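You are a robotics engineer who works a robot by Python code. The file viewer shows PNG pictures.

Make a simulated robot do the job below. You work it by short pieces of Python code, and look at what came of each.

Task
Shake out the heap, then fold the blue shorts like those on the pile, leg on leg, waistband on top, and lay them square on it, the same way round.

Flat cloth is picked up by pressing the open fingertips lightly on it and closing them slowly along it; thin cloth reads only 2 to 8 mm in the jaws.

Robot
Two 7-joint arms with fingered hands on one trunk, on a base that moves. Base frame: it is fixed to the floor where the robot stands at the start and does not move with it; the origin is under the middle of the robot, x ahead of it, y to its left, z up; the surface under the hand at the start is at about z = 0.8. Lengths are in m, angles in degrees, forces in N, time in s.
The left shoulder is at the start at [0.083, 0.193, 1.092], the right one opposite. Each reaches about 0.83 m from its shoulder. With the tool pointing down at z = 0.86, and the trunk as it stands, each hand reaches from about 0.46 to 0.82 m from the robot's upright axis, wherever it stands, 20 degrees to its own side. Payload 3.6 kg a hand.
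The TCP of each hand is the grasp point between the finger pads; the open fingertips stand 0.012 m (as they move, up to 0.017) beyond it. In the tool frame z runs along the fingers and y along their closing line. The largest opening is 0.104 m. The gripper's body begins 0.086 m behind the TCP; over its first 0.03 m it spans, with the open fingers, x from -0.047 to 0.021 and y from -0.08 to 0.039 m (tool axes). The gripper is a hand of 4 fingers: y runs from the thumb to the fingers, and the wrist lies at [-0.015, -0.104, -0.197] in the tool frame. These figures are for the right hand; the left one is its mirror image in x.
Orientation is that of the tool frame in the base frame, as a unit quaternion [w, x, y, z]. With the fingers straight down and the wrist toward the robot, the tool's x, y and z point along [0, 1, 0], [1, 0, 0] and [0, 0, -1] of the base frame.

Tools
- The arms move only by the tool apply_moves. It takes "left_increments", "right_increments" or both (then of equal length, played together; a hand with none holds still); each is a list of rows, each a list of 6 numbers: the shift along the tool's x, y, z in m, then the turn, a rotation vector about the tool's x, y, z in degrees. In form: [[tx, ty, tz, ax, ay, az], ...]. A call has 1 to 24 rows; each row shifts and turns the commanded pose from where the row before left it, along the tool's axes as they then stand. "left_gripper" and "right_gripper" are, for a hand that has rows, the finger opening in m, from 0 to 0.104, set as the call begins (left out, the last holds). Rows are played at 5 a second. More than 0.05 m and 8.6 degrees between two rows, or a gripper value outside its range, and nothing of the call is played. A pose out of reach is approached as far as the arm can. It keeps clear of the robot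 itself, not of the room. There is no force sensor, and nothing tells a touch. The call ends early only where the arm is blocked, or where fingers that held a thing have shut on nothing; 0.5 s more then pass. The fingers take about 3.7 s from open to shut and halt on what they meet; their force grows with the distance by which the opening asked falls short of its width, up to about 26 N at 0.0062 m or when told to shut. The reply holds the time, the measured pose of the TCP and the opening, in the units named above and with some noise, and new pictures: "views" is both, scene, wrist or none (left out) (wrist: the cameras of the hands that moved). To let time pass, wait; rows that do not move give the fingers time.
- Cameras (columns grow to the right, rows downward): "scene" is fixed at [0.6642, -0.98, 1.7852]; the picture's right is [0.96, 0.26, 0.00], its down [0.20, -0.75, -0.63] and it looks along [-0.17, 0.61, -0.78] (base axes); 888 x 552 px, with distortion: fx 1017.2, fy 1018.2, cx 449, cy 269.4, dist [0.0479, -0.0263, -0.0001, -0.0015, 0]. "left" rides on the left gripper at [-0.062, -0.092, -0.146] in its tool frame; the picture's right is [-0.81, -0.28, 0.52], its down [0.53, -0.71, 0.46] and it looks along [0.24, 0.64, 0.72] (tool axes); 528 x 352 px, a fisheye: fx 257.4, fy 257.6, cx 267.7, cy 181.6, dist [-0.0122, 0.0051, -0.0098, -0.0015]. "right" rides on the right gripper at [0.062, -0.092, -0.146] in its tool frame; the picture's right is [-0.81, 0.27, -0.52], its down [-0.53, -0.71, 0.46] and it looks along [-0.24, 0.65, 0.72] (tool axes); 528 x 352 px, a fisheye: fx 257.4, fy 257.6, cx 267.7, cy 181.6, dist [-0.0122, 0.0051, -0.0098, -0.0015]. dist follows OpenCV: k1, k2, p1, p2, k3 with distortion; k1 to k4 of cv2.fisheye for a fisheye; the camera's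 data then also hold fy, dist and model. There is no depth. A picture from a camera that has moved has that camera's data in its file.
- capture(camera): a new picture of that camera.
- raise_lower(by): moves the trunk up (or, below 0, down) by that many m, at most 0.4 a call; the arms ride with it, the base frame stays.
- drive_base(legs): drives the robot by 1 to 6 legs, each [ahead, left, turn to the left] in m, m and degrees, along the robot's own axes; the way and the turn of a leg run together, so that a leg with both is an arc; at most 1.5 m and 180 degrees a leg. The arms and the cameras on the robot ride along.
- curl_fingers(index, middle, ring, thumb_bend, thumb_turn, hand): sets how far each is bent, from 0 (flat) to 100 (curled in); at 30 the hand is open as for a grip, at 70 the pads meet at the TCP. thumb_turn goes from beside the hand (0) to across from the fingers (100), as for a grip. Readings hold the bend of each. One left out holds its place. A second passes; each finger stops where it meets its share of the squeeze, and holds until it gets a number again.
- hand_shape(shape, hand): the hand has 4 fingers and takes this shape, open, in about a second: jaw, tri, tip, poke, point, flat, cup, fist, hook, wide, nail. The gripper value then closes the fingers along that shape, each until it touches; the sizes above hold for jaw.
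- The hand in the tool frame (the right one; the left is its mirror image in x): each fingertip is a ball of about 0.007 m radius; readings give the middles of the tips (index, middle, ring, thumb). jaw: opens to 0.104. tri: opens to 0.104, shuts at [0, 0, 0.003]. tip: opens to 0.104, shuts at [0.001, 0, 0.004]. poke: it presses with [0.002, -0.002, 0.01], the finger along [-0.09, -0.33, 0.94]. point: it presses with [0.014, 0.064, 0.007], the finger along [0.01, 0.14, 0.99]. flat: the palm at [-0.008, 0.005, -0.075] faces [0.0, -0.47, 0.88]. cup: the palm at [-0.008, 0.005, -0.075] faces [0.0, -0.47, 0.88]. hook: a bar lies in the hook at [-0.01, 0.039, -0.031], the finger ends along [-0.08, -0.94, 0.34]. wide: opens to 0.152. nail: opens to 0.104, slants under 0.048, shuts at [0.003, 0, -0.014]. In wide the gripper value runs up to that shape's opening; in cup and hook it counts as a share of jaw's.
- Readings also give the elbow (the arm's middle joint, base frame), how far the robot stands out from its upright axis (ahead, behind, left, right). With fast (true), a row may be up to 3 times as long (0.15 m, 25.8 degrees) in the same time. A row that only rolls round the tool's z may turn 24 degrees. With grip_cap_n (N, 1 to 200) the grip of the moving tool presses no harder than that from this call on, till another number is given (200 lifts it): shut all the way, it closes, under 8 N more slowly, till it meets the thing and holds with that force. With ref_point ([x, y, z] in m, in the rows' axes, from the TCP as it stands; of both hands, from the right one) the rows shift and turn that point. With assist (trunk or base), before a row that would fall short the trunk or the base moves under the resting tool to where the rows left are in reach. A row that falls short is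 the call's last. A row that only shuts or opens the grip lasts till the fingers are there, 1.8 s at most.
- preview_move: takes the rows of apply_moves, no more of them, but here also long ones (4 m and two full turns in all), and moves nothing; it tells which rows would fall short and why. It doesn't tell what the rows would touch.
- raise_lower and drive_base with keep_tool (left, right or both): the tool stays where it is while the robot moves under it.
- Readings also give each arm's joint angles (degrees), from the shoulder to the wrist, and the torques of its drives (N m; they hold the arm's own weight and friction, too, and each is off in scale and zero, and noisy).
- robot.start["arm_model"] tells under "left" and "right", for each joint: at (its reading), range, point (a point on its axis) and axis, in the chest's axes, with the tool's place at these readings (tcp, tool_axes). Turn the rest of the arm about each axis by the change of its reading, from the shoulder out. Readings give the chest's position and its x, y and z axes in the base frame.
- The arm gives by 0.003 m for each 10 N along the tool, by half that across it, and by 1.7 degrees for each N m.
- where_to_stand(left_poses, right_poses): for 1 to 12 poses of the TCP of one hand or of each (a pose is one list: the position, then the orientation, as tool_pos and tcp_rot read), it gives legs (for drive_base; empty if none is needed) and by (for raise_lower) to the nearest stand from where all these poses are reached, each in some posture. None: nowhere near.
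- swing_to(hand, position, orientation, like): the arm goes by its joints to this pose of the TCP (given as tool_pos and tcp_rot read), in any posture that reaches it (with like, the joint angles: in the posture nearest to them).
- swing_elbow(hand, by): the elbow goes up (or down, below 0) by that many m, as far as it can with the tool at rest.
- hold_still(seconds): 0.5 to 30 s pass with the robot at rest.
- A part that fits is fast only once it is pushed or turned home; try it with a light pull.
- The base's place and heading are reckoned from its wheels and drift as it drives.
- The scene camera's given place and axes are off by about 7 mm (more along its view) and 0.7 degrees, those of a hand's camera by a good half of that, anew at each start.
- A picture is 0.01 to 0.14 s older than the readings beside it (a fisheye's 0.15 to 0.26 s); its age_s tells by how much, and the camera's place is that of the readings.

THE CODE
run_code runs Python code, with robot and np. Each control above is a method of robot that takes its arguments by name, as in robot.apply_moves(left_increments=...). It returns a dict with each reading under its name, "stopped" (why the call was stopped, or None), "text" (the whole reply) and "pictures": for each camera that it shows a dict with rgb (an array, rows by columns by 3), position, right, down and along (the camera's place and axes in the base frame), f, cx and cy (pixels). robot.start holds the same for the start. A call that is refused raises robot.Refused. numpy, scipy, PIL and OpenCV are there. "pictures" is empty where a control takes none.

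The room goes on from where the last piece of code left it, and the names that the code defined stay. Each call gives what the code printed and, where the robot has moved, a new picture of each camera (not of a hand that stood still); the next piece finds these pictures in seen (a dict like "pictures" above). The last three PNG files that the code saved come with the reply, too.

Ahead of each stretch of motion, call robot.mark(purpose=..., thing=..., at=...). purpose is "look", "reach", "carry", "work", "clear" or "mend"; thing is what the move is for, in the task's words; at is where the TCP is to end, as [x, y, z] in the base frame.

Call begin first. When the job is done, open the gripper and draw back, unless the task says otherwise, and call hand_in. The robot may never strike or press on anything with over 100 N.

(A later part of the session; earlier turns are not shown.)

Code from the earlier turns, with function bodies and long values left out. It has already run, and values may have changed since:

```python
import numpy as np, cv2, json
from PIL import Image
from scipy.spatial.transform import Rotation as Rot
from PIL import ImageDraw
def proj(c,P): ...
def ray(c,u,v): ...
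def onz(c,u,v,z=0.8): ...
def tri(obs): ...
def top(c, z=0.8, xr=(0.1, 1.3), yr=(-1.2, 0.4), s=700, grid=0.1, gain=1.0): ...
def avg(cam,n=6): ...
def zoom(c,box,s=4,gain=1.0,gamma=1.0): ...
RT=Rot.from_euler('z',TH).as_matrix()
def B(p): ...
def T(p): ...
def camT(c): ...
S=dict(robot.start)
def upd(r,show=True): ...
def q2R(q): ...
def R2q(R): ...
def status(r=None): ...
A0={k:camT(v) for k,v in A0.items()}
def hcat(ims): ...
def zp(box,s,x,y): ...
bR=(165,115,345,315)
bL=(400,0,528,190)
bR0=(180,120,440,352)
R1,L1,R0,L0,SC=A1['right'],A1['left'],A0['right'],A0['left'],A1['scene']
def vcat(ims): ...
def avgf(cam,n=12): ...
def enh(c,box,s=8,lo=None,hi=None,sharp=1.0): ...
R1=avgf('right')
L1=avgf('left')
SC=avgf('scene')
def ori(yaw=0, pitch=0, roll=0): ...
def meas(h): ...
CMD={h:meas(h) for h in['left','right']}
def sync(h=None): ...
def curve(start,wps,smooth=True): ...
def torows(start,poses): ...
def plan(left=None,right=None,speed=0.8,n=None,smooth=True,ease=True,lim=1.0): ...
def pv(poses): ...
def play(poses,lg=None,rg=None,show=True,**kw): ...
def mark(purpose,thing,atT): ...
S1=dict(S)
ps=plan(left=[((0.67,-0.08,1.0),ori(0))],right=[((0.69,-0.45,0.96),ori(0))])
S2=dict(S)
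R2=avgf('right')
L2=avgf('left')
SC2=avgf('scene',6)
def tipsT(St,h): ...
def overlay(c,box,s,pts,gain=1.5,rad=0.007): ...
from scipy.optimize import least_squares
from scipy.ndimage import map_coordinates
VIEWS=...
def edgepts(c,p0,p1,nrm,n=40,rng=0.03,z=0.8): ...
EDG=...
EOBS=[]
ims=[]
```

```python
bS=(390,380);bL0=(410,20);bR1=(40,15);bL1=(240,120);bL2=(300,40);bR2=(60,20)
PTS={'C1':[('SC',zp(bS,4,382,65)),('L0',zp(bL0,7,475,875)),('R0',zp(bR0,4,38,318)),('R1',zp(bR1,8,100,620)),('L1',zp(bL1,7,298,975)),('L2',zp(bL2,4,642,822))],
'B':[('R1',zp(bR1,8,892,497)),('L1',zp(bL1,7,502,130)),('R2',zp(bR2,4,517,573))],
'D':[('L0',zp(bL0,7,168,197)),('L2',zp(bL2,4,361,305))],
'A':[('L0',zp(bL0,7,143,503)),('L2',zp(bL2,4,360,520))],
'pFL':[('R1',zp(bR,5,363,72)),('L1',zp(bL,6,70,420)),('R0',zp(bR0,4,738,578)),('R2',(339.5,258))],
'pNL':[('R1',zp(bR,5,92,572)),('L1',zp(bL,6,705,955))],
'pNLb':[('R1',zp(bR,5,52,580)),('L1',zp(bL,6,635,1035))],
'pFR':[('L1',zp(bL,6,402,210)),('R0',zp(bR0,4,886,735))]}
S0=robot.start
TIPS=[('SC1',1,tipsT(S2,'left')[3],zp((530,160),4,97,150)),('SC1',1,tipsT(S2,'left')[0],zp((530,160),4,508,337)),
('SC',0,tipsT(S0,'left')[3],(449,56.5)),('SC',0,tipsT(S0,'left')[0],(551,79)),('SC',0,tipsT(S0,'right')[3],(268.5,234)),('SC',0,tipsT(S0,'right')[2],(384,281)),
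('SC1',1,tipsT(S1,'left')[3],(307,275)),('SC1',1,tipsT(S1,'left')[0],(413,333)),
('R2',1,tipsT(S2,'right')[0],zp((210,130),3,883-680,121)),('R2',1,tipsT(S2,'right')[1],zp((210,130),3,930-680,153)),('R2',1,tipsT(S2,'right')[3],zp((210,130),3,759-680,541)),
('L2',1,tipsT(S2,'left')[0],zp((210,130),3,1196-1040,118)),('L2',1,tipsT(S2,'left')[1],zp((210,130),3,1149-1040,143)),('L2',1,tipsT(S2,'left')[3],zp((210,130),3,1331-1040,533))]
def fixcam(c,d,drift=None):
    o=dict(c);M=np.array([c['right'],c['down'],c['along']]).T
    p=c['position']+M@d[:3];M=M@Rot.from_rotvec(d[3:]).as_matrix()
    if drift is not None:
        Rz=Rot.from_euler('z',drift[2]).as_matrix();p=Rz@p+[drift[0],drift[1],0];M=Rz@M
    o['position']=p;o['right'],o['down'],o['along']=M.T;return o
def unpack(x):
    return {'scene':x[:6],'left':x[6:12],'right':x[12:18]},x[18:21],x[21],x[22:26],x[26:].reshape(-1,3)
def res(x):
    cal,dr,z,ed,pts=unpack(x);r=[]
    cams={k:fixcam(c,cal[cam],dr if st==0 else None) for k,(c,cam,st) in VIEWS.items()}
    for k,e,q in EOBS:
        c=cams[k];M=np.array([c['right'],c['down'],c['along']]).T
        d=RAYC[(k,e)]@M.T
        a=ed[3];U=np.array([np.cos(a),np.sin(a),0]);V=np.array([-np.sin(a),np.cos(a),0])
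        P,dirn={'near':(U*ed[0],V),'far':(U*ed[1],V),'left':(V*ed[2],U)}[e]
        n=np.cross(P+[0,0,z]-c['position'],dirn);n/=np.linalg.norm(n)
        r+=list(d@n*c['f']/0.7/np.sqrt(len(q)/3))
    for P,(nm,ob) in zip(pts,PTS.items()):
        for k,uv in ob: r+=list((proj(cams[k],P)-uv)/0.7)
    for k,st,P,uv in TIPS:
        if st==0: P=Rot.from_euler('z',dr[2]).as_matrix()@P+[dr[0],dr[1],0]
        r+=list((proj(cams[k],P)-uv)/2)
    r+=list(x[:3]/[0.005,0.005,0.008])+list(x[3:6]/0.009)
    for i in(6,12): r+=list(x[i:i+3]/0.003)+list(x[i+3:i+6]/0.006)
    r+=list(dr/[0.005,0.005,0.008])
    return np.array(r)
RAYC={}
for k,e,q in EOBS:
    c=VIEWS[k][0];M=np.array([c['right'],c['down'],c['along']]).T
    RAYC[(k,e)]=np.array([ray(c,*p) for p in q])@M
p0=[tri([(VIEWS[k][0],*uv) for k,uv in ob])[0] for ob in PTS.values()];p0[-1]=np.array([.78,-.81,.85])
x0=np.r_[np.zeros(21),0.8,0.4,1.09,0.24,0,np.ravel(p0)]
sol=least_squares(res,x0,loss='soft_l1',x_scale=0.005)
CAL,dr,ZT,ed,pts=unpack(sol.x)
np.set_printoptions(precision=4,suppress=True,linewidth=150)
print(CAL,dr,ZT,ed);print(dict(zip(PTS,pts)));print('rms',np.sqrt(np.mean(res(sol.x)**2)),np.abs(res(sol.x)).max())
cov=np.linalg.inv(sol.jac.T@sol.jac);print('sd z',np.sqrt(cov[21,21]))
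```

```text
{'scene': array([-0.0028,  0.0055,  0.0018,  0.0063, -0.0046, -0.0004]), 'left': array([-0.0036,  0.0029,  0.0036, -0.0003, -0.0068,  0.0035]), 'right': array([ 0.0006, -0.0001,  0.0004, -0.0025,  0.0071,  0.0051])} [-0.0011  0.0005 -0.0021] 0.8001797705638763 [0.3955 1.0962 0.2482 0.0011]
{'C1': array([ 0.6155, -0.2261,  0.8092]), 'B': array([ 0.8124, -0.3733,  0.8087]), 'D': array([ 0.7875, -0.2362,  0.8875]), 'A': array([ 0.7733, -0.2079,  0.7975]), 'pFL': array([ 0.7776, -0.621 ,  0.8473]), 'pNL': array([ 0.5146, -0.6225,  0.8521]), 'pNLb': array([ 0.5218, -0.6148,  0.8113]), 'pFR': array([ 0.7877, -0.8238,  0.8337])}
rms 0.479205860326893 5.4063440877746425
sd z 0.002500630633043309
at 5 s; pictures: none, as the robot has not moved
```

```python
def cap(cam,n=6): return fixcam(avgf(cam,n),CAL[cam])
cL2=fixcam(L2,CAL['left']);cR2=fixcam(R2,CAL['right']);cSC=fixcam(SC,CAL['scene']);cR1=fixcam(R1,CAL['right']);cL1=fixcam(L1,CAL['left']);cL0=fixcam(L0,CAL['left'],dr);cR0=fixcam(R0,CAL['right'],dr)
# silhouette carving of the heap
def bluemask(c):
    im=c['rgb'].astype(int);return (im[...,2]>im[...,0]+2)
def carve(cams,ur,vr,zr,st=0.005,occ=None):
    G=np.stack(np.meshgrid(np.arange(*ur,st),np.arange(*vr,st),np.arange(*zr,st),indexing='ij'),-1)
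    keep=np.ones(G.shape[:3],bool)
    for c in cams:
        im=c['rgb'].astype(float);wood=(im[...,0]>im[...,2]*1.45)&(im[...,0]>70)&(im[...,1]>im[...,2]*1.2)
        q=proj(c,G).round().astype(int);H,W=wood.shape
        ins=(q[...,0]>=0)&(q[...,0]<W)&(q[...,1]>=0)&(q[...,1]<H)
        keep&=~(ins&wood[np.clip(q[...,1],0,H-1),np.clip(q[...,0],0,W-1)])
    return G,keep
G,keep=carve([cL2,cR2,cSC,cR1,cL0],(0.56,0.92),(-0.48,-0.16),(0.8,1.0))
Hm=np.where(keep,G[...,2],0.8).max(2)
print('     ',' '.join(f'{v:5.2f}' for v in G[0,::-4,0,1]))
for i in range(Hm.shape[0]-1,-1,-4): print(f'{G[i,0,0,0]:5.2f}',' '.join(f'{(h-0.8)*1000:5.0f}' for h in Hm[i,::-4]))
AM=robot.start['arm_model']
def fk(h,q):
    m=AM[h];R=np.eye(3);t=np.zeros(3);pts=[]
    for i in range(7):
        a=np.array(m['axis'][i]);a/=np.linalg.norm(a);p=np.array(m['point'][i])
        pts.append(R@p+t)
        Ri=Rot.from_rotvec(a*np.radians(q[i]-m['at'][i])).as_matrix()
        t=t+R@(p-Ri@p);R=R@Ri
    return R@np.array(m['tcp'])+t,R@np.array(m['tool_axes']).T,np.array(pts)
def chestT(St=None):
    St=St or S
    return T(St['chest position']),RT.T@np.array(St['chest axes']).T
def fkT(h,q,ch=None):
    c,Rc=ch or chestT();p,R,pts=fk(h,q);return c+Rc@p,Rc@R,c+pts@Rc.T
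def ik(h,p,R,q0,ch=None,margin=4):
    rg=np.array(AM[h]['range']);lo,hi=rg[:,0]+margin,rg[:,1]-margin;q0=np.clip(q0,lo+.1,hi-.1)
    def f(q):
        a,b,_=fkT(h,q,ch);return np.r_[(a-p)*1000,Rot.from_matrix(b@R.T).as_rotvec(degrees=True)*3,(q-q0)*0.02]
    s=least_squares(f,q0,bounds=(lo,hi),max_nfev=60)
    return s.x,np.linalg.norm(s.fun[:6])
for h in['left','right']: print(fkT(h,S[h+'_joint angles'])[0],meas(h)[0],T(S[h+'_elbow']))
```

```text
-0.16 -0.18 -0.20 -0.22 -0.24 -0.26 -0.28 -0.30 -0.32 -0.34 -0.36 -0.38 -0.40 -0.42 -0.44 -0.46
 0.92     0     0     0     0     0     0     0     0   130   170   195   195   195   195   195   180
 0.90     0     0     0     0     0     0     0     0     0   145   185   195   195   195   195   185
 0.88     0     0     0     0     0     0    10    20     0     0   195   195   195   185   195   195
 0.86     0     0     0     0     0    15    25    35    35   190   195   195   195   190   195   195
 0.84     0     0     0     0    20    40    35    45    50   195   195   195   195   195   195   195
 0.82     0     0     0     5    45    80    50    55   195    45   195   195   195   195   195   195
 0.80     0     0     0    25    75   100    95    65    75    60    45   195   195   195   195   195
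 0.78     0     0     0    50   100   110   110    90    85    70    55     0     0     0     0     0
 0.76     0     0     0    45    80   110   120   110    95    80    65    15     0     0     0     0
 0.74     0     0     0    40    80   105   130   115   100    90    85    50    25     0     0     0
 0.72     0     0     0    50    80   100   125   120   110   100    90    85    65    30     0     0
 0.70     0     0    20    50    80   100   120   125   120   110   100    95    70    40     0     0
 0.68     0     0    15    45    70    95   120   140   130   120   185   165   140     0     0     0
 0.66     0     0    15    35    65    90   115   125   140   175   195   185   175     0     0     0
 0.64     0     0     0    25    50    75    75   100   125   130   115   110   105     0     0     0
 0.62     0     0     0     0     0    30    55    65    55     0     0     0     0     0     0     0
 0.60     0     0     0     0     0     0     0     0     0     0     0     0     0     0     0     0
 0.58     0     0     0     0     0     0     0     0     0     0     0     0     0     0     0     0
[ 0.6703 -0.0803  1.0011] [ 0.6704 -0.0802  1.0003] [0.3857 0.1556 1.143 ]
[ 0.6906 -0.4497  0.9594] [ 0.6907 -0.4501  0.9593] [ 0.3483 -0.6183  1.216 ]
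at 5 s; pictures: none, as the robot has not moved
```

```python
print('apex',tri([(cL2,*zp(bL2,4,458,215)),(cR2,*zp(bR2,4,238,255)),(cL0,*zp(bL0,7,288,108))]))
gp=np.array([0.76,-0.268,0.868])
ps=plan(left=[((0.58,0.0,1.06),ori(-25,40))],right=[((0.75,-0.30,0.965),ori(-8)),(gp+[0,0,0.05],ori(-10)),(gp,ori(-10))])
pv(ps)
q=np.array(S['right_joint angles'])
for p,R in [(gp,ori(-10)),((0.75,-0.26,1.1),ori(0,20)),((0.72,-0.25,1.35),ori(10,50)),((0.72,-0.25,1.45),ori(10,60))]:
    q,e=ik('right',np.array(p),R,q);print(q.round(),round(e,1))
```

```text
apex (array([ 0.7693, -0.2691,  0.9174]), [array([0.9, 0.9]), array([ 0.4, -0.2]), array([-0.5, -0.4])])
preview 8 rows: right hand would fall short: row 3, 4, 5, 6 (row 3: joint 2 at its end (1 is at the shoulder); short by 0.015 m and 1.0 degrees; another posture of the arm reaches the last pose; with assist the robot looks for a place from which the rows are in reach)
left fingertips at the last pose, as now bent (base frame): [[0.591, -0.187, 1.096], [0.603, -0.175, 1.095], [0.613, -0.161, 1.099], [0.526, -0.124, 1.021]]
right fingertips at the last pose, as now bent (base frame): [[0.718, -0.478, 0.864], [0.712, -0.494, 0.863], [0.705, -0.509, 0.867], [0.61, -0.433, 0.865]]
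[-62. 143.  88.  93.  46. -54.  78.] 79.3
[-40. 143.  90.  98.  51. -58.  70.] 55.8
[-20. 143.  90.  95.  46. -46.  69.] 46.4
[-16. 143.  90.  89.  40. -38.  71.] 66.2
at 5 s; pictures: scene
```

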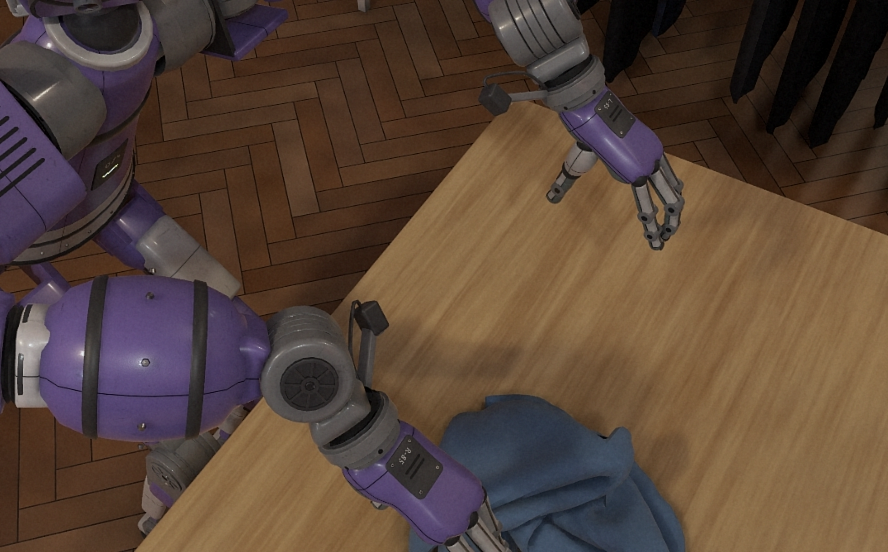

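```python
qn=np.array([134.5,30,-86.5,98.3,69.4,-78.9,56.7])
pre=np.array([0.76,-0.275,0.99])
q1,e=ik('right',pre,ori(-5),qn);print(q1.round(),e)
q0=np.array(S['right_joint angles'])
for a in np.linspace(0,1,11):
    p,R,pts=fkT('right',q0*(1-a)+q1*a);print(round(a,1),p,R[:,2].round(2),pts[3])
q=q1
for p,R in [(gp,ori(-5)),((0.75,-0.26,1.1),ori(0,20)),((0.72,-0.25,1.35),ori(10,50)),((0.72,-0.25,1.45),ori(10,60))]:
    q,e=ik('right',np.array(p),R,q);print(q.round(),round(e,1))
q=np.array(S['left_joint angles'])
for p,R in [(gp,ori(-15)),((0.75,-0.26,1.1),ori(-15,20)),((0.72,-0.25,1.35),ori(-20,50)),((0.72,-0.25,1.45),ori(-20,60))]:
    q,e=ik('left',np.array(p),R,q);print('L',q.round(),round(e,1))
```

```text
[133.  15. -88.  63.  67. -76.  55.] 0.011788340642157967
0.0 [ 0.6906 -0.4497  0.9594] [-0.  0. -1.] [ 0.3483 -0.6181  1.2165]
0.1 [ 0.6771 -0.6211  1.0117] [ 0.09 -0.03 -1.  ] [ 0.278  -0.6677  1.226 ]
0.2 [ 0.6229 -0.7509  1.0166] [ 0.13  0.01 -0.99] [ 0.2144 -0.7048  1.2009]
0.3 [ 0.5707 -0.8201  0.9693] [ 0.16  0.13 -0.98] [ 0.1736 -0.7269  1.1485]
0.4 [ 0.5528 -0.8225  0.8935] [ 0.17  0.3  -0.94] [ 0.166  -0.7325  1.0837]
0.5 [ 0.5773 -0.7653  0.8245] [ 0.13  0.46 -0.88] [ 0.1935 -0.7213  1.0243]
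0.6 [ 0.6293 -0.666   0.7902] [ 0.05  0.57 -0.82] [ 0.2487 -0.6942  0.9868]
0.7 [ 0.6849 -0.5478  0.7992] [-0.06  0.59 -0.8 ] [ 0.3176 -0.6529  0.982 ]
0.8 [ 0.7263 -0.4336  0.8431] [-0.15  0.49 -0.86] [ 0.3827 -0.6002  1.0121]
0.9 [ 0.7495 -0.3402  0.9088] [-0.14  0.28 -0.95] [ 0.428  -0.5394  1.0707]
1.0 [ 0.76  -0.275  0.99 ] [ 0. -0. -1.] [ 0.4432 -0.4741  1.1453]
[122.  15. -93.  65.  58. -66.  63.] 0.0
[140.  21. -87.  81.  55. -74.  64.] 0.0
[155.  24. -78.  82.  47. -63.  58.] 0.0
[161.  19. -76.  69.  46. -56.  53.] 0.0
L [120.   8. -91.  57.  65. -58.  42.] 0.0
L [138.  18. -83.  77.  59. -65.  52.] 0.0
L [152.  22. -74.  79.  51. -56.  51.] 0.0
L [157.  17. -71.  65.  50. -49.  46.] 0.0
at 5 s; pictures: none, as the robot has not moved
```

```python
def swing_eval(h,q0,q1):
    P=np.array([fkT(h,q0*(1-a)+q1*a)[0] for a in np.linspace(0,1,21)])
    L=np.linalg.norm(np.diff(P,axis=0),axis=1).sum()
    return P[:,2].min(),L,P[10]
for tgt,R in [((0.56,-0.56,1.12),ori(25,40)),((0.52,-0.60,1.12),ori(20,45)),((0.50,-0.62,1.15),ori(20,55))]:
  for j1,j2,j3 in[(40,60,20),(60,50,0),(80,50,-20),(100,50,-50)]:
    q1,e=ik('right',np.array(tgt),R,np.array([j1,j2,j3,115,80,-70,30.]))
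    print(tgt,q1.round(),round(e,1),fkT('right',q1)[2][3],swing_eval('right',q0,q1))
```

```text
(0.56, -0.56, 1.12) [ 52.  63.  26. 118.  87. -65.  -1.] 0.0 [ 0.2012 -0.7061  0.9799] (np.float64(0.9593637930640627), np.float64(0.3407606397577997), array([ 0.5985, -0.6241,  1.0804]))
(0.56, -0.56, 1.12) [ 58.  56.  26. 118.  83. -73.  -2.] 0.0 [ 0.2292 -0.6884  0.9577] (np.float64(0.9593637930640627), np.float64(0.3789774529543848), array([ 0.587 , -0.6453,  1.0836]))
(0.56, -0.56, 1.12) [ 61.  53.  26. 118.  81. -77.  -3.] 0.0 [ 0.2425 -0.6791  0.9494] (np.float64(0.9593637930640627), np.float64(0.3963198145824277), array([ 0.5817, -0.6542,  1.0846]))
(0.56, -0.56, 1.12) [114.  99. -60. 118. 109. -31.  -7.] 0.0 [ 0.1142 -0.7323  1.1111] (np.float64(0.9593637930640627), np.float64(0.4312542450387038), array([ 0.5779, -0.6691,  1.1018]))
(0.52, -0.6, 1.12) [ 43.  54.  45. 123.  85. -71.  -4.] 0.0 [ 0.1839 -0.686   0.9327] (np.float64(0.9593637930640627), np.float64(0.33711049194473225), array([ 0.5864, -0.6206,  1.0911]))
(0.52, -0.6, 1.12) [ 51.  49.  43. 123.  82. -79.  -5.] 0.0 [ 0.2165 -0.6686  0.9178] (np.float64(0.9593637930640627), np.float64(0.36831145422261424), array([ 0.5745, -0.6414,  1.098 ]))
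(0.52, -0.6, 1.12) [ 56.  45.  43. 123.  79. -85.  -6.] 0.0 [ 0.2374 -0.6562  0.9114] (np.float64(0.9593637930640627), np.float64(0.3897409666082818), array([ 0.5669, -0.6536,  1.1018]))
(0.52, -0.6, 1.12) [131. 110. -77. 123. 113. -28. -13.] 0.0 [ 0.0543 -0.7221  1.0885] (np.float64(0.9593637930640627), np.float64(0.47403751874169736), array([ 0.5512, -0.689 ,  1.1231]))
(0.5, -0.62, 1.15) [ 44.  49.  53. 122.  89. -71.  -9.] 0.0 [ 0.1906 -0.6706  0.9113] (np.float64(0.9593637930640627), np.float64(0.36496454935637196), array([ 0.5812, -0.6239,  1.1165]))
(0.5, -0.62, 1.15) [ 53.  44.  51. 122.  85. -79. -10.] 0.0 [ 0.2246 -0.6545  0.9029] (np.float64(0.9593637930640627), np.float64(0.3890152469269573), array([ 0.5696, -0.6429,  1.1249]))
(0.5, -0.62, 1.15) [ 58.  41.  51. 122.  83. -84. -10.] 0.0 [ 0.2479 -0.6425  0.9004] (np.float64(0.9593637930640627), np.float64(0.40828851085361034), array([ 0.5614, -0.6551,  1.1302]))
(0.5, -0.62, 1.15) [149. 115. -89. 122. 122. -28. -25.] 0.1 [ 0.0395 -0.7138  1.0455] (np.float64(0.9593637930640627), np.float64(0.5398715840292735), array([ 0.5245, -0.7126,  1.1534]))
at 5 s; pictures: none, as the robot has not moved
```

```python
def swing(h,p,R,like):
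    r=upd(robot.swing_to(hand=h,position=[float(x) for x in B(p)],orientation=R2q(RT@R),like=[float(x) for x in like]))
    if not r['stopped']: CMD[h]=(np.array(p,float),R)
    else: sync(h)
    return r
mark('clear','the heap (room for the left hand)',(0.56,-0.56,1.12))
r=swing('right',(0.56,-0.56,1.12),ori(25,40),[58,56,26,118,83,-73,-2])
gp=np.array([0.765,-0.278,0.872])
ps=plan(left=[((0.75,-0.25,0.975),ori(-15)),(gp+[0,0,0.05],ori(-20)),(gp,ori(-20))])
r=pv(ps)
```

```text
t 8.5 stopped None base [-0.004, -0.2318, -15.8] chest [0.0602, -0.2524, 1.1035] trunk [-0.323, 0.213]
  left T pos [ 0.67  -0.081  1.   ] y [ 1. -0.  0.] z [ 0. -0. -1.] w 0.1037 q [134.5, 43.4, -86.6, 98.4, 69.3, -79.0, 56.9]
  right T pos [ 0.56 -0.56  1.12] y [0.7  0.32 0.64] z [ 0.58  0.27 -0.77] w 0.1037 q [73.5, 109.4, -29.8, 118.5, 133.1, -18.2, -25.1]
preview 9 rows: every row is in reach
left fingertips at the last pose, as now bent (base frame): [[0.709, -0.507, 0.869], [0.72, -0.494, 0.868], [0.731, -0.481, 0.872], [0.617, -0.435, 0.87]]
at 9 s; pictures: scene, right
```

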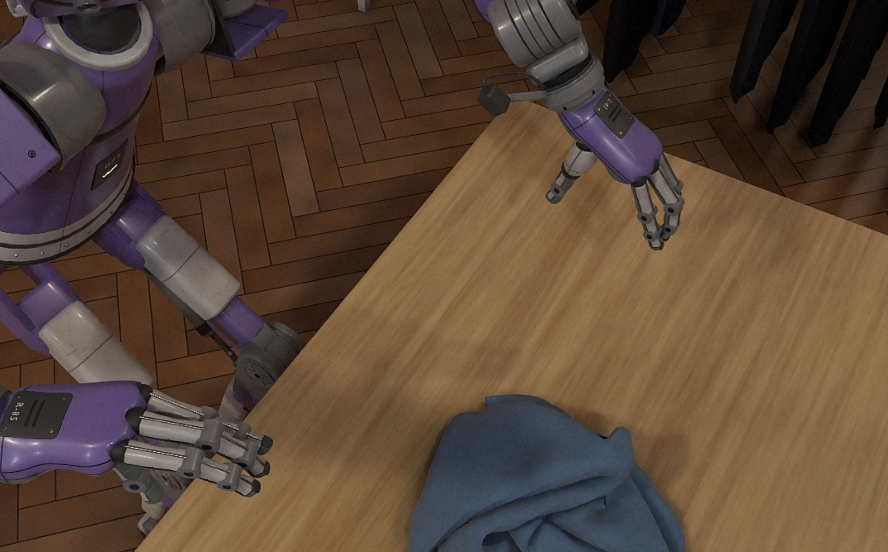

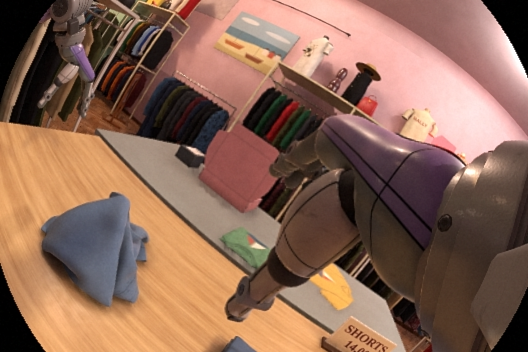

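```python
mark('reach','the heap (blue shorts)',gp)
r=play(ps)
def grip(lg=None,rg=None,n=1,**kw):
    ps={}
    if lg is not None: ps['left']=[CMD['left']]*n
    if rg is not None: ps['right']=[CMD['right']]*n
    return play(ps,lg=lg,rg=rg,**kw)
r=grip(lg=0.0,n=10)
print(r['text'])
```

```text
t 10.8 stopped None base [-0.004, -0.2318, -15.8] chest [0.0597, -0.2522, 1.106] trunk [-0.323, 0.213]
  left T pos [ 0.765 -0.278  0.872] y [ 0.94 -0.34  0.  ] z [ 0.  0. -1.] w 0.1037 q [119.1, 5.7, -87.8, 52.5, 66.3, -56.9, 33.4]
  right T pos [ 0.56  -0.561  1.12 ] y [0.7  0.32 0.64] z [ 0.58  0.27 -0.77] w 0.1037 q [73.5, 109.3, -30.3, 118.6, 133.0, -18.0, -25.2]
  err left [ 0.2 -0.2 -0.4] mm 0.2 deg
t 16.8 stopped None base [-0.004, -0.2318, -15.8] chest [0.0596, -0.2522, 1.1059] trunk [-0.323, 0.213]
  left T pos [ 0.765 -0.278  0.872] y [ 0.94 -0.34  0.  ] z [ 0.  0. -1.] w 0.0 q [119.1, 5.7, -87.7, 52.6, 66.4, -57.0, 33.4]
  right T pos [ 0.56  -0.561  1.12 ] y [0.7  0.32 0.64] z [ 0.58  0.27 -0.77] w 0.1037 q [73.5, 109.3, -30.3, 118.6, 133.0, -18.0, -25.2]
  err left [-0.  -0.1  0.1] mm 0.2 deg
time: 16.8
left_tool_pos: [0.6653, -0.4689, 0.8721]
left_tcp_rot: [0.0, 0.887, 0.461, 0.001]
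left_gripper_width: 0.0
left_shape: jaw
left_bend: [70.0, 71.0, 71.0, 67.0, 100.0]
left_fingertips: [[-0.0056, 0.0029, 0.0042], [0.0127, 0.0032, 0.0032], [0.0271, 0.0008, 0.0009], [0.0011, -0.014, 0.0039]]
left_joint angles: [119.1, 5.7, -87.7, 52.6, 66.4, -57.0, 33.4]
left_joint torques: [19.8, 0.29, 4.64, 0.39, -0.33, 0.52, 0.11]
left_elbow: [0.43, -0.155, 1.075]
right_tool_pos: [0.3937, -0.6879, 1.1202]
right_tcp_rot: [0.22, 0.607, 0.718, 0.261]
right_gripper_width: 0.1037
right_shape: jaw
right_bend: [30.0, 30.0, 30.0, 30.0, 97.0]
right_fingertips: [[0.0057, 0.0577, 0.003], [-0.0115, 0.0593, 0.0038], [-0.0283, 0.0587, 0.0006], [-0.0001, -0.0587, 0.0025]]
right_joint angles: [73.5, 109.3, -30.3, 118.6, 133.0, -18.0, -25.2]
right_joint torques: [3.49, 9.75, 7.65, -2.58, 0.38, 1.01, -0.04]
right_elbow: [-0.095, -0.72, 1.179]
left joints allow a turn about the tool's z of: [40.0, -50.0]
trunk travel left (down, up): [-0.323, 0.213]
robot x, y, heading: [-0.004, -0.2318, -15.8]
stands out: [0.76, 0.28, 0.26, 0.56]
chest position: [0.0596, -0.2522, 1.1059]
chest axes: [[0.8078, -0.2285, -0.5434], [0.2721, 0.9623, 0.0], [0.5229, -0.1479, 0.8394]]
at 17 s; pictures: scene, left
```

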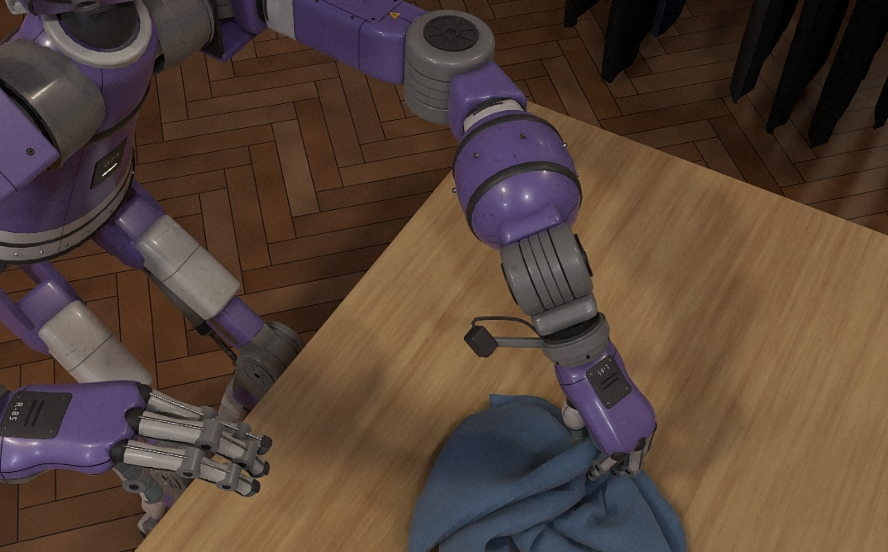

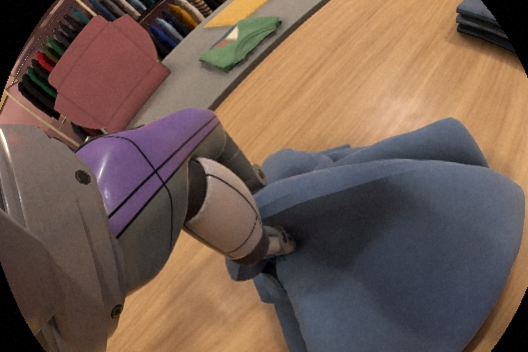

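```python
hp=np.array([0.72,-0.24,1.33])
ps=plan(left=[((0.755,-0.272,1.0),ori(-20,8)),(hp,ori(-20,45))],speed=0.7)
pv(ps)
mark('work','shake out the heap',hp)
r=play(ps)
print(S['left_fingertips'])
c=cap('right');zoom(c,(0,0,330,352),3,1.3).save('a.png')
```

```text
preview 15 rows: every row is in reach
left fingertips at the last pose, as now bent (base frame): [[0.632, -0.43, 1.329], [0.643, -0.415, 1.329], [0.648, -0.401, 1.33], [0.626, -0.417, 1.317]]
t 21.7 stopped None base [-0.004, -0.2318, -15.8] chest [0.0605, -0.2525, 1.1026] trunk [-0.323, 0.213]
  left T pos [ 0.72  -0.242  1.33 ] y [ 0.67 -0.24  0.7 ] z [ 0.66 -0.24 -0.71] w 0.0 q [151.8, 22.6, -74.1, 77.9, 56.9, -58.7, 46.8]
  right T pos [ 0.561 -0.561  1.12 ] y [0.7  0.32 0.64] z [ 0.58  0.27 -0.77] w 0.1037 q [73.5, 109.4, -29.6, 118.4, 133.1, -18.3, -24.9]
  err left [ 0.4 -1.9  0.2] mm 0.3 deg
[[-0.0056, 0.0029, 0.0042], [0.014, 0.0038, 0.0056], [0.0271, 0.0008, 0.0009], [0.001, -0.0124, 0.004]]
at 22 s; pictures: scene, left, a.png
```

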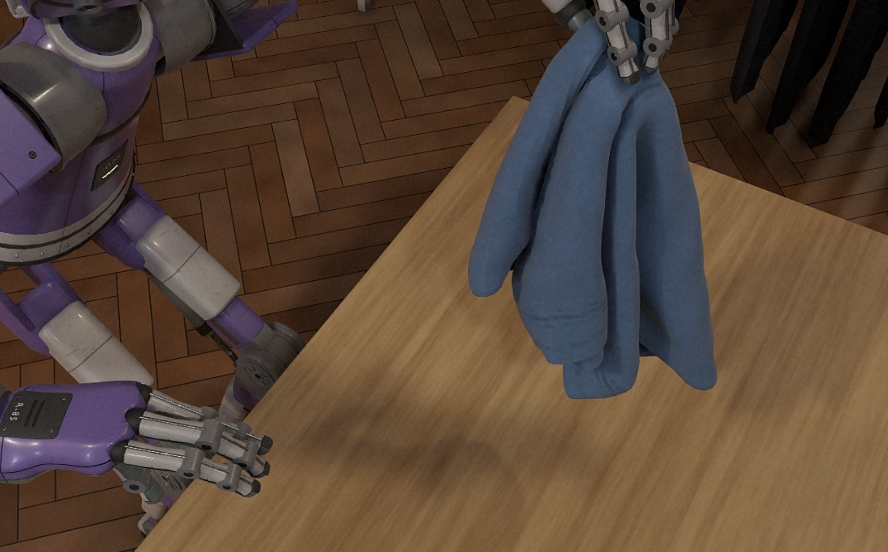

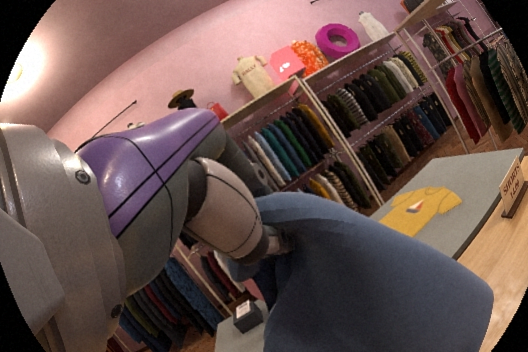

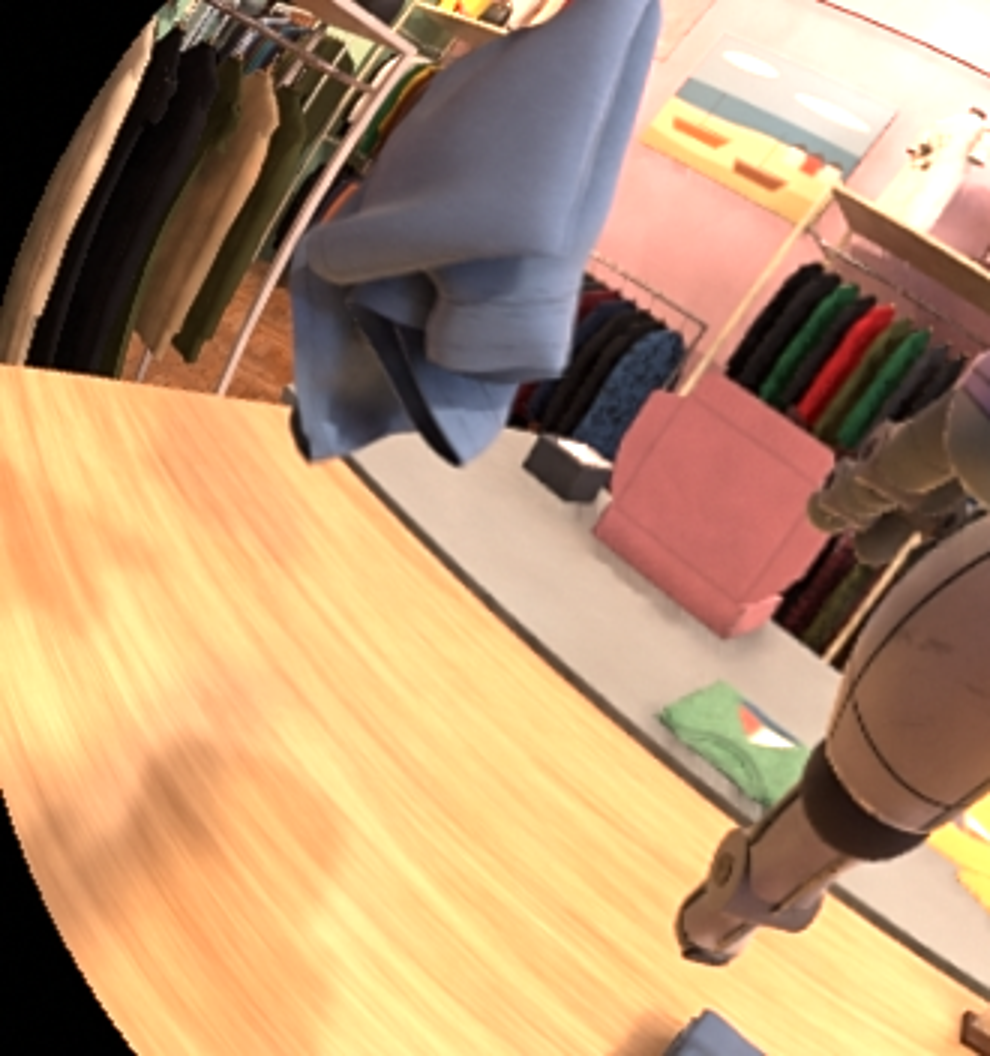

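```python
def virt(c,target,fov=40,size=800,gain=1.3,up=(0,0,1)):
    # upright pinhole view from camera c towards target
    a=np.array(target,float)-c['position'];a/=np.linalg.norm(a);rt=np.cross(a,up);rt/=np.linalg.norm(rt);dn=np.cross(a,rt)
    f=size/2/np.tan(np.radians(fov/2));uu,vv=np.meshgrid(np.arange(size),np.arange(size))
    P=c['position']+a+((uu-size/2)/f)[...,None]*rt+((vv-size/2)/f)[...,None]*dn
    q=proj(c,P).astype(np.float32)
    src=c.get('f32',c['rgb'].astype(np.float32))
    im=cv2.remap(np.ascontiguousarray(src),q[...,0],q[...,1],cv2.INTER_CUBIC)
    v={'position':c['position'],'right':rt,'down':dn,'along':a,'f':f,'fy':f,'cx':size/2,'cy':size/2,'dist':np.zeros(5),'model':'radial','f32':im,'rgb':np.clip(im*gain,0,255).astype(np.uint8)}
    return v
def im(v): return Image.fromarray(v['rgb'])
cR=cap('right',12);cS=cap('scene',8)
vR=virt(cR,(0.73,-0.24,1.08),50,900,1.5)
im(vR).save('a.png')
zoom(cS,(455,180,735,410),5,1.9).save('b.png')
hcat([enh(vR,(150,300,750,800),1,sharp=0),enh(cS,(500,270,660,410),5)]).save('c.png')
```

```text
at 26 s; pictures: a.png, b.png, c.png
```

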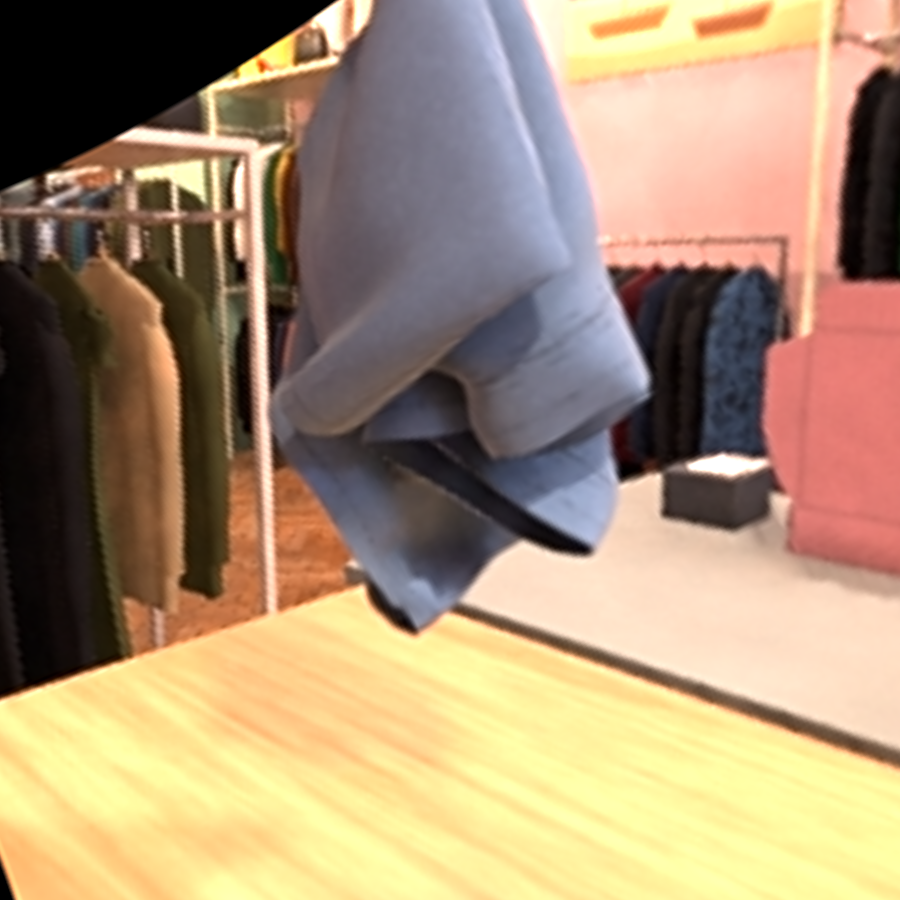

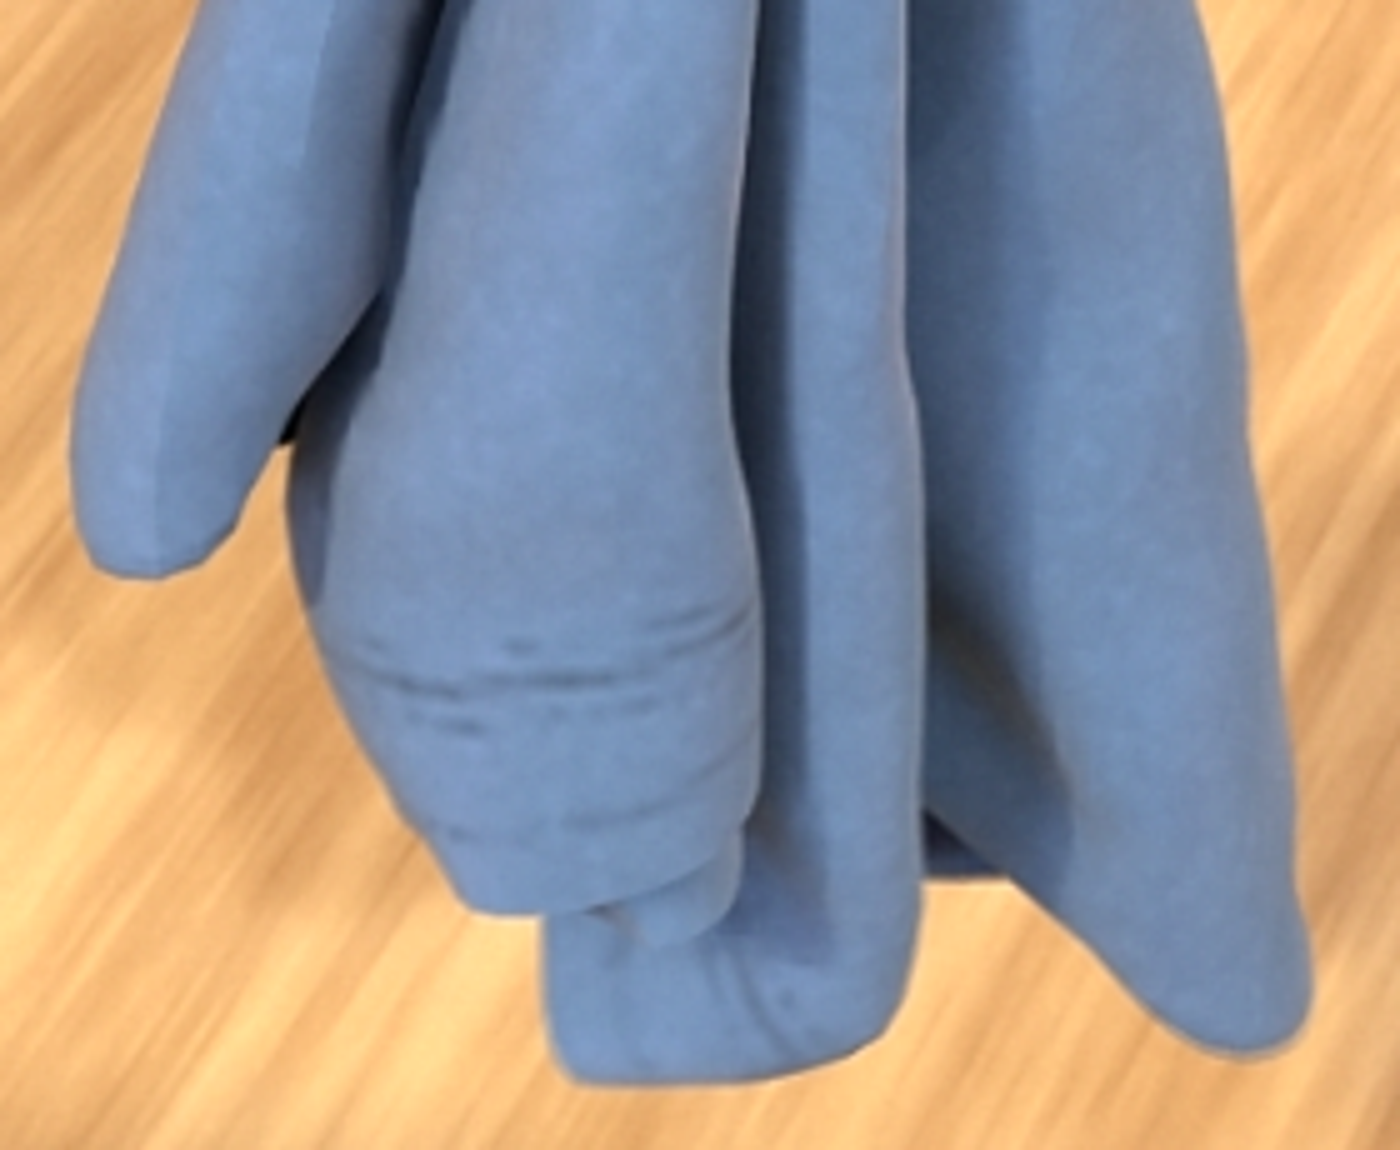

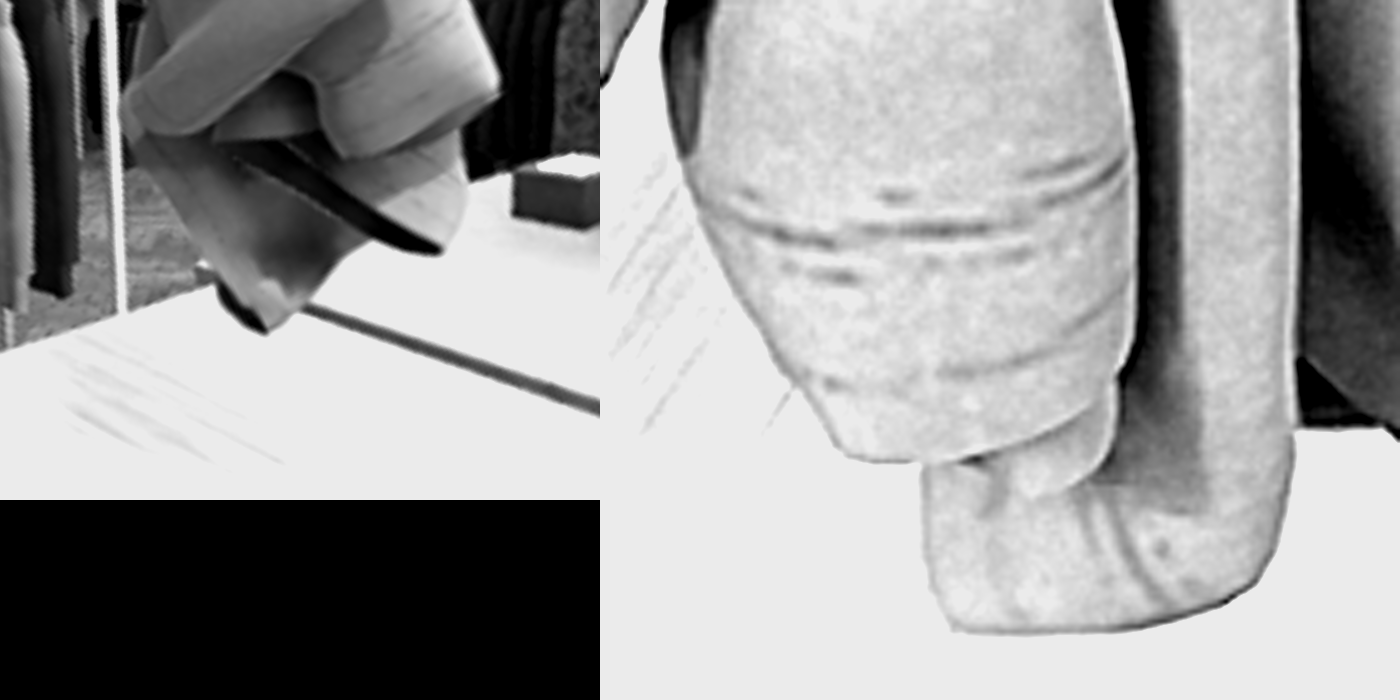

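```python
bS2=(455,180,735,410)
def epi(cA,uvs,cB,I,box=(0,0),s=1,rng=(0.5,1.3)):
    D=ImageDraw.Draw(I)
    for i,uv in enumerate(uvs):
        d=ray(cA,*uv);P=cA['position']+np.linspace(*rng,60)[:,None]*d
        q=(proj(cB,P)-box[:2]+0.5)*s
        q=q[(q>-500).all(1)]
        col=[(255,0,0),(0,255,0),(255,255,0),(0,255,255),(255,0,255),(255,128,0),(255,255,255)][i%7]
        D.line([tuple(x) for x in q],fill=col)
    return I
uvs=[zp(bS2,5,*p) for p in[(575,1083),(880,1040),(545,915),(480,912),(750,820),(150,578),(1260,1055)]]
epi(cS,uvs,vR,im(vR)).save('a.png')
print('W2',tri([(cS,*uvs[0]),(vR,592,551)]))
epi(vR,[(592,551),(390,450),(365,440),(415,630),(650,390),(490,455),(610,510)],cS,zoom(cS,bS2,4,1.9),np.array(bS2[:2]),4,(0.25,0.7)).save('b.png')
```

```text
W2 (array([ 0.7441, -0.3196,  1.0403]), [array([ 0.1, -0.6]), array([1. , 0.7])])
at 26 s; pictures: a.png, b.png
```

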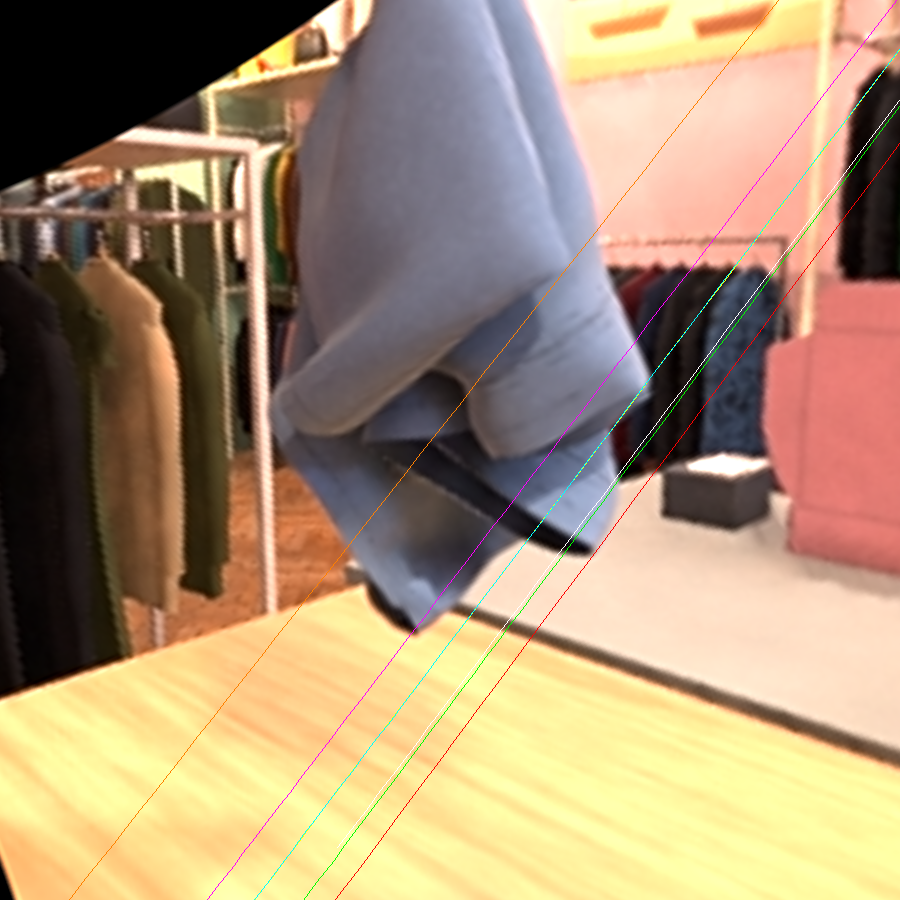

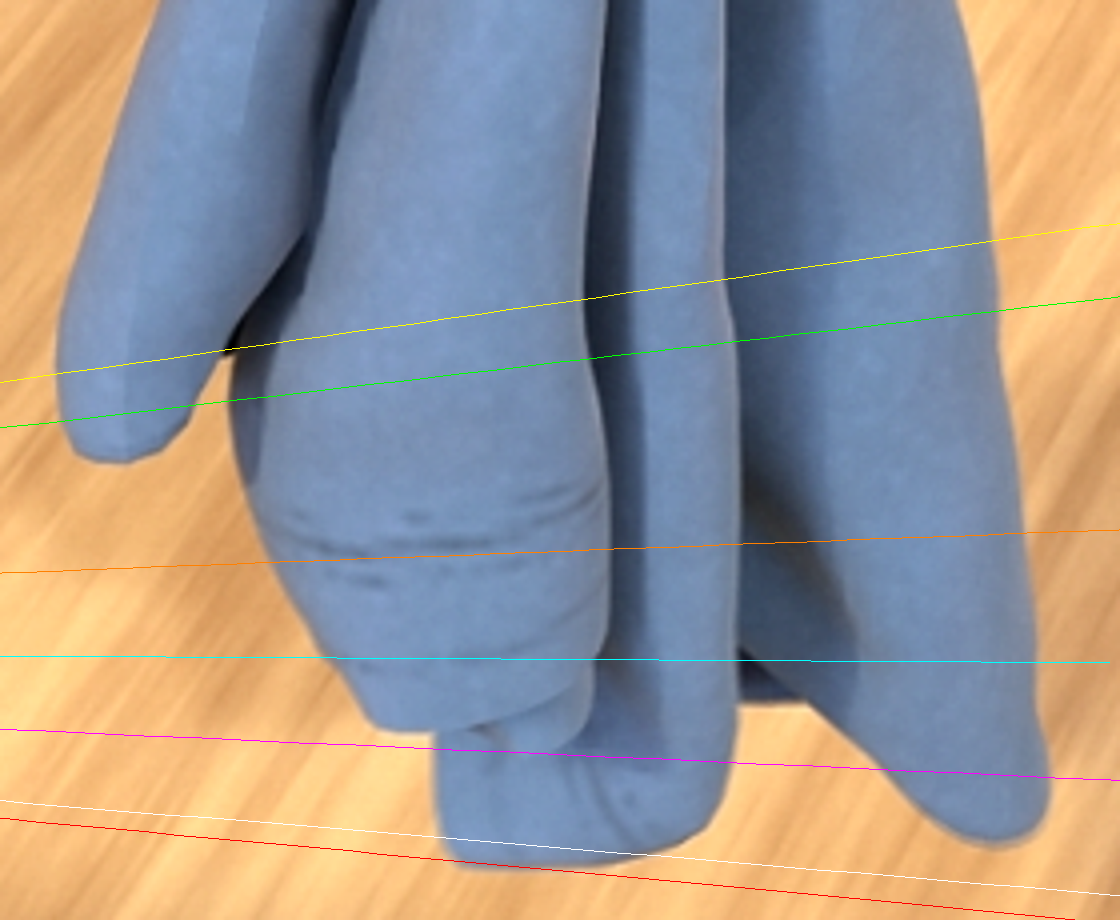

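```python
def online(cA,uv,cB,p0,p1):
    n=np.cross(ray(cB,*p0),ray(cB,*p1));d=ray(cA,*uv)
    return cA['position']+d*((cB['position']-cA['position'])@n)/(d@n)
for uv in[(560,538),(520,512),(470,480),(420,445)]:
    print(uv,online(vR,uv,cS,zp(bS2,5,552,1040),zp(bS2,5,543,915)))
print('side pleat',tri([(cS,*zp(bS2,5,800,1062)),(vR,612,505)]))
print('side pleat2',tri([(cS,*zp(bS2,5,915,950)),(vR,612,440)]))
print('bulge',tri([(cS,*zp(bS2,5,520,912)),(vR,648,395)]))
print('bulge2',tri([(cS,*zp(bS2,5,345,690)),(vR,490,455)]))
print('bulge3',tri([(cS,*zp(bS2,5,660,945)),(vR,560,445)]))
print('W1',tri([(cS,*zp(bS2,5,285,443)),(vR,365,440)]))
print('near leg',tri([(cS,*zp(bS2,5,150,578)),(vR,565,265)]))
print(cR['position'])
```

```text
(560, 538) [ 0.7328 -0.3087  1.0471]
(520, 512) [ 0.7222 -0.2931  1.0588]
(470, 480) [ 0.7089 -0.2736  1.0732]
(420, 445) [ 0.6954 -0.254   1.0891]
side pleat (array([ 0.778 , -0.3061,  1.0544]), [array([0. , 0.2]), array([-0.2, -0.1])])
side pleat2 (array([ 0.7901, -0.2964,  1.0846]), [array([0. , 0.3]), array([-0.3, -0.2])])
bulge (array([ 0.7401, -0.3466,  1.1184]), [array([-0.1,  2.7]), array([-3.9, -2.8])])
bulge2 (array([ 0.688 , -0.3035,  1.0929]), [array([0.1, 1.3]), array([-1.9, -1.5])])
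bulge3 (array([ 0.7484, -0.3053,  1.0831]), [array([ -0.1, -11.4]), array([16.2, 11.7])])
W1 (array([ 0.6543, -0.2631,  1.0977]), [array([-0.1, -0.6]), array([1. , 0.8])])
near leg (array([ 0.6756, -0.3525,  1.1719]), [array([-0. , -0.7]), array([1.2, 0.9])])
[ 0.386  -0.5741  1.1731]
at 26 s; pictures: none, as the robot has not moved
```

```python
def unit(v): v=np.asarray(v,float);return v/np.linalg.norm(v)
def frame(z,y):
    z=unit(z);y=unit(np.asarray(y,float)-z*(z@np.asarray(y,float)));return np.array([np.cross(y,z),y,z]).T
W2=np.array([0.7441,-0.3196,1.0403]);ew=unit([-0.527,0.692,0.494]);es=unit([0.868,0.345,0.357]);nW=np.cross(es,ew)
Rg=frame((0.88,0.45,0.17),nW)
gW=W2+0.025*ew+0.022*es
pre=gW-0.075*Rg[:,2]-0.025*Rg[:,0]
print(Rg,gW,pre)
q=np.array(S['right_joint angles'])
for p in[pre,gW]:
    for q0_ in[q,np.array([80,30,-20,90,60,-60,30.])]:
        q_,e=ik('right',p,Rg,q0_);print(q_.round(),round(e,1),fkT('right',q_)[2][[3,5]])
ps=plan(right=[(pre,Rg),(gW,Rg)])
r=pv(ps)
```

```text
[[-0.4665  0.1115  0.8775]
 [ 0.7162 -0.5345  0.4487]
 [ 0.519   0.8378  0.1695]] [ 0.75   -0.2947  1.0605] [ 0.6959 -0.3463  1.0348]
[ 65.  34. -46. 102.  91.  47. -21.] 0.0 [[ 0.3001 -0.5773  0.8731]
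 [ 0.5181 -0.3898  0.9061]]
[ 49.   5. -11. 102.  38.  15.   7.] 0.0 [[ 0.2538 -0.4433  0.8009]
 [ 0.5181 -0.3897  0.9061]]
[ 76.  23. -49.  89.  92.  45. -23.] 0.0 [[ 0.3539 -0.523   0.8875]
 [ 0.5723 -0.3382  0.9318]]
[ 61.  -2. -13.  89.  38.  16.   3.] 0.0 [[ 0.3094 -0.4025  0.8291]
 [ 0.5723 -0.3382  0.9318]]
preview 13 rows: every row is in reach
right fingertips at the last pose, as now bent (base frame): [[0.646, -0.507, 1.113], [0.651, -0.521, 1.105], [0.652, -0.536, 1.095], [0.65, -0.449, 1.011]]
at 27 s; pictures: scene
```

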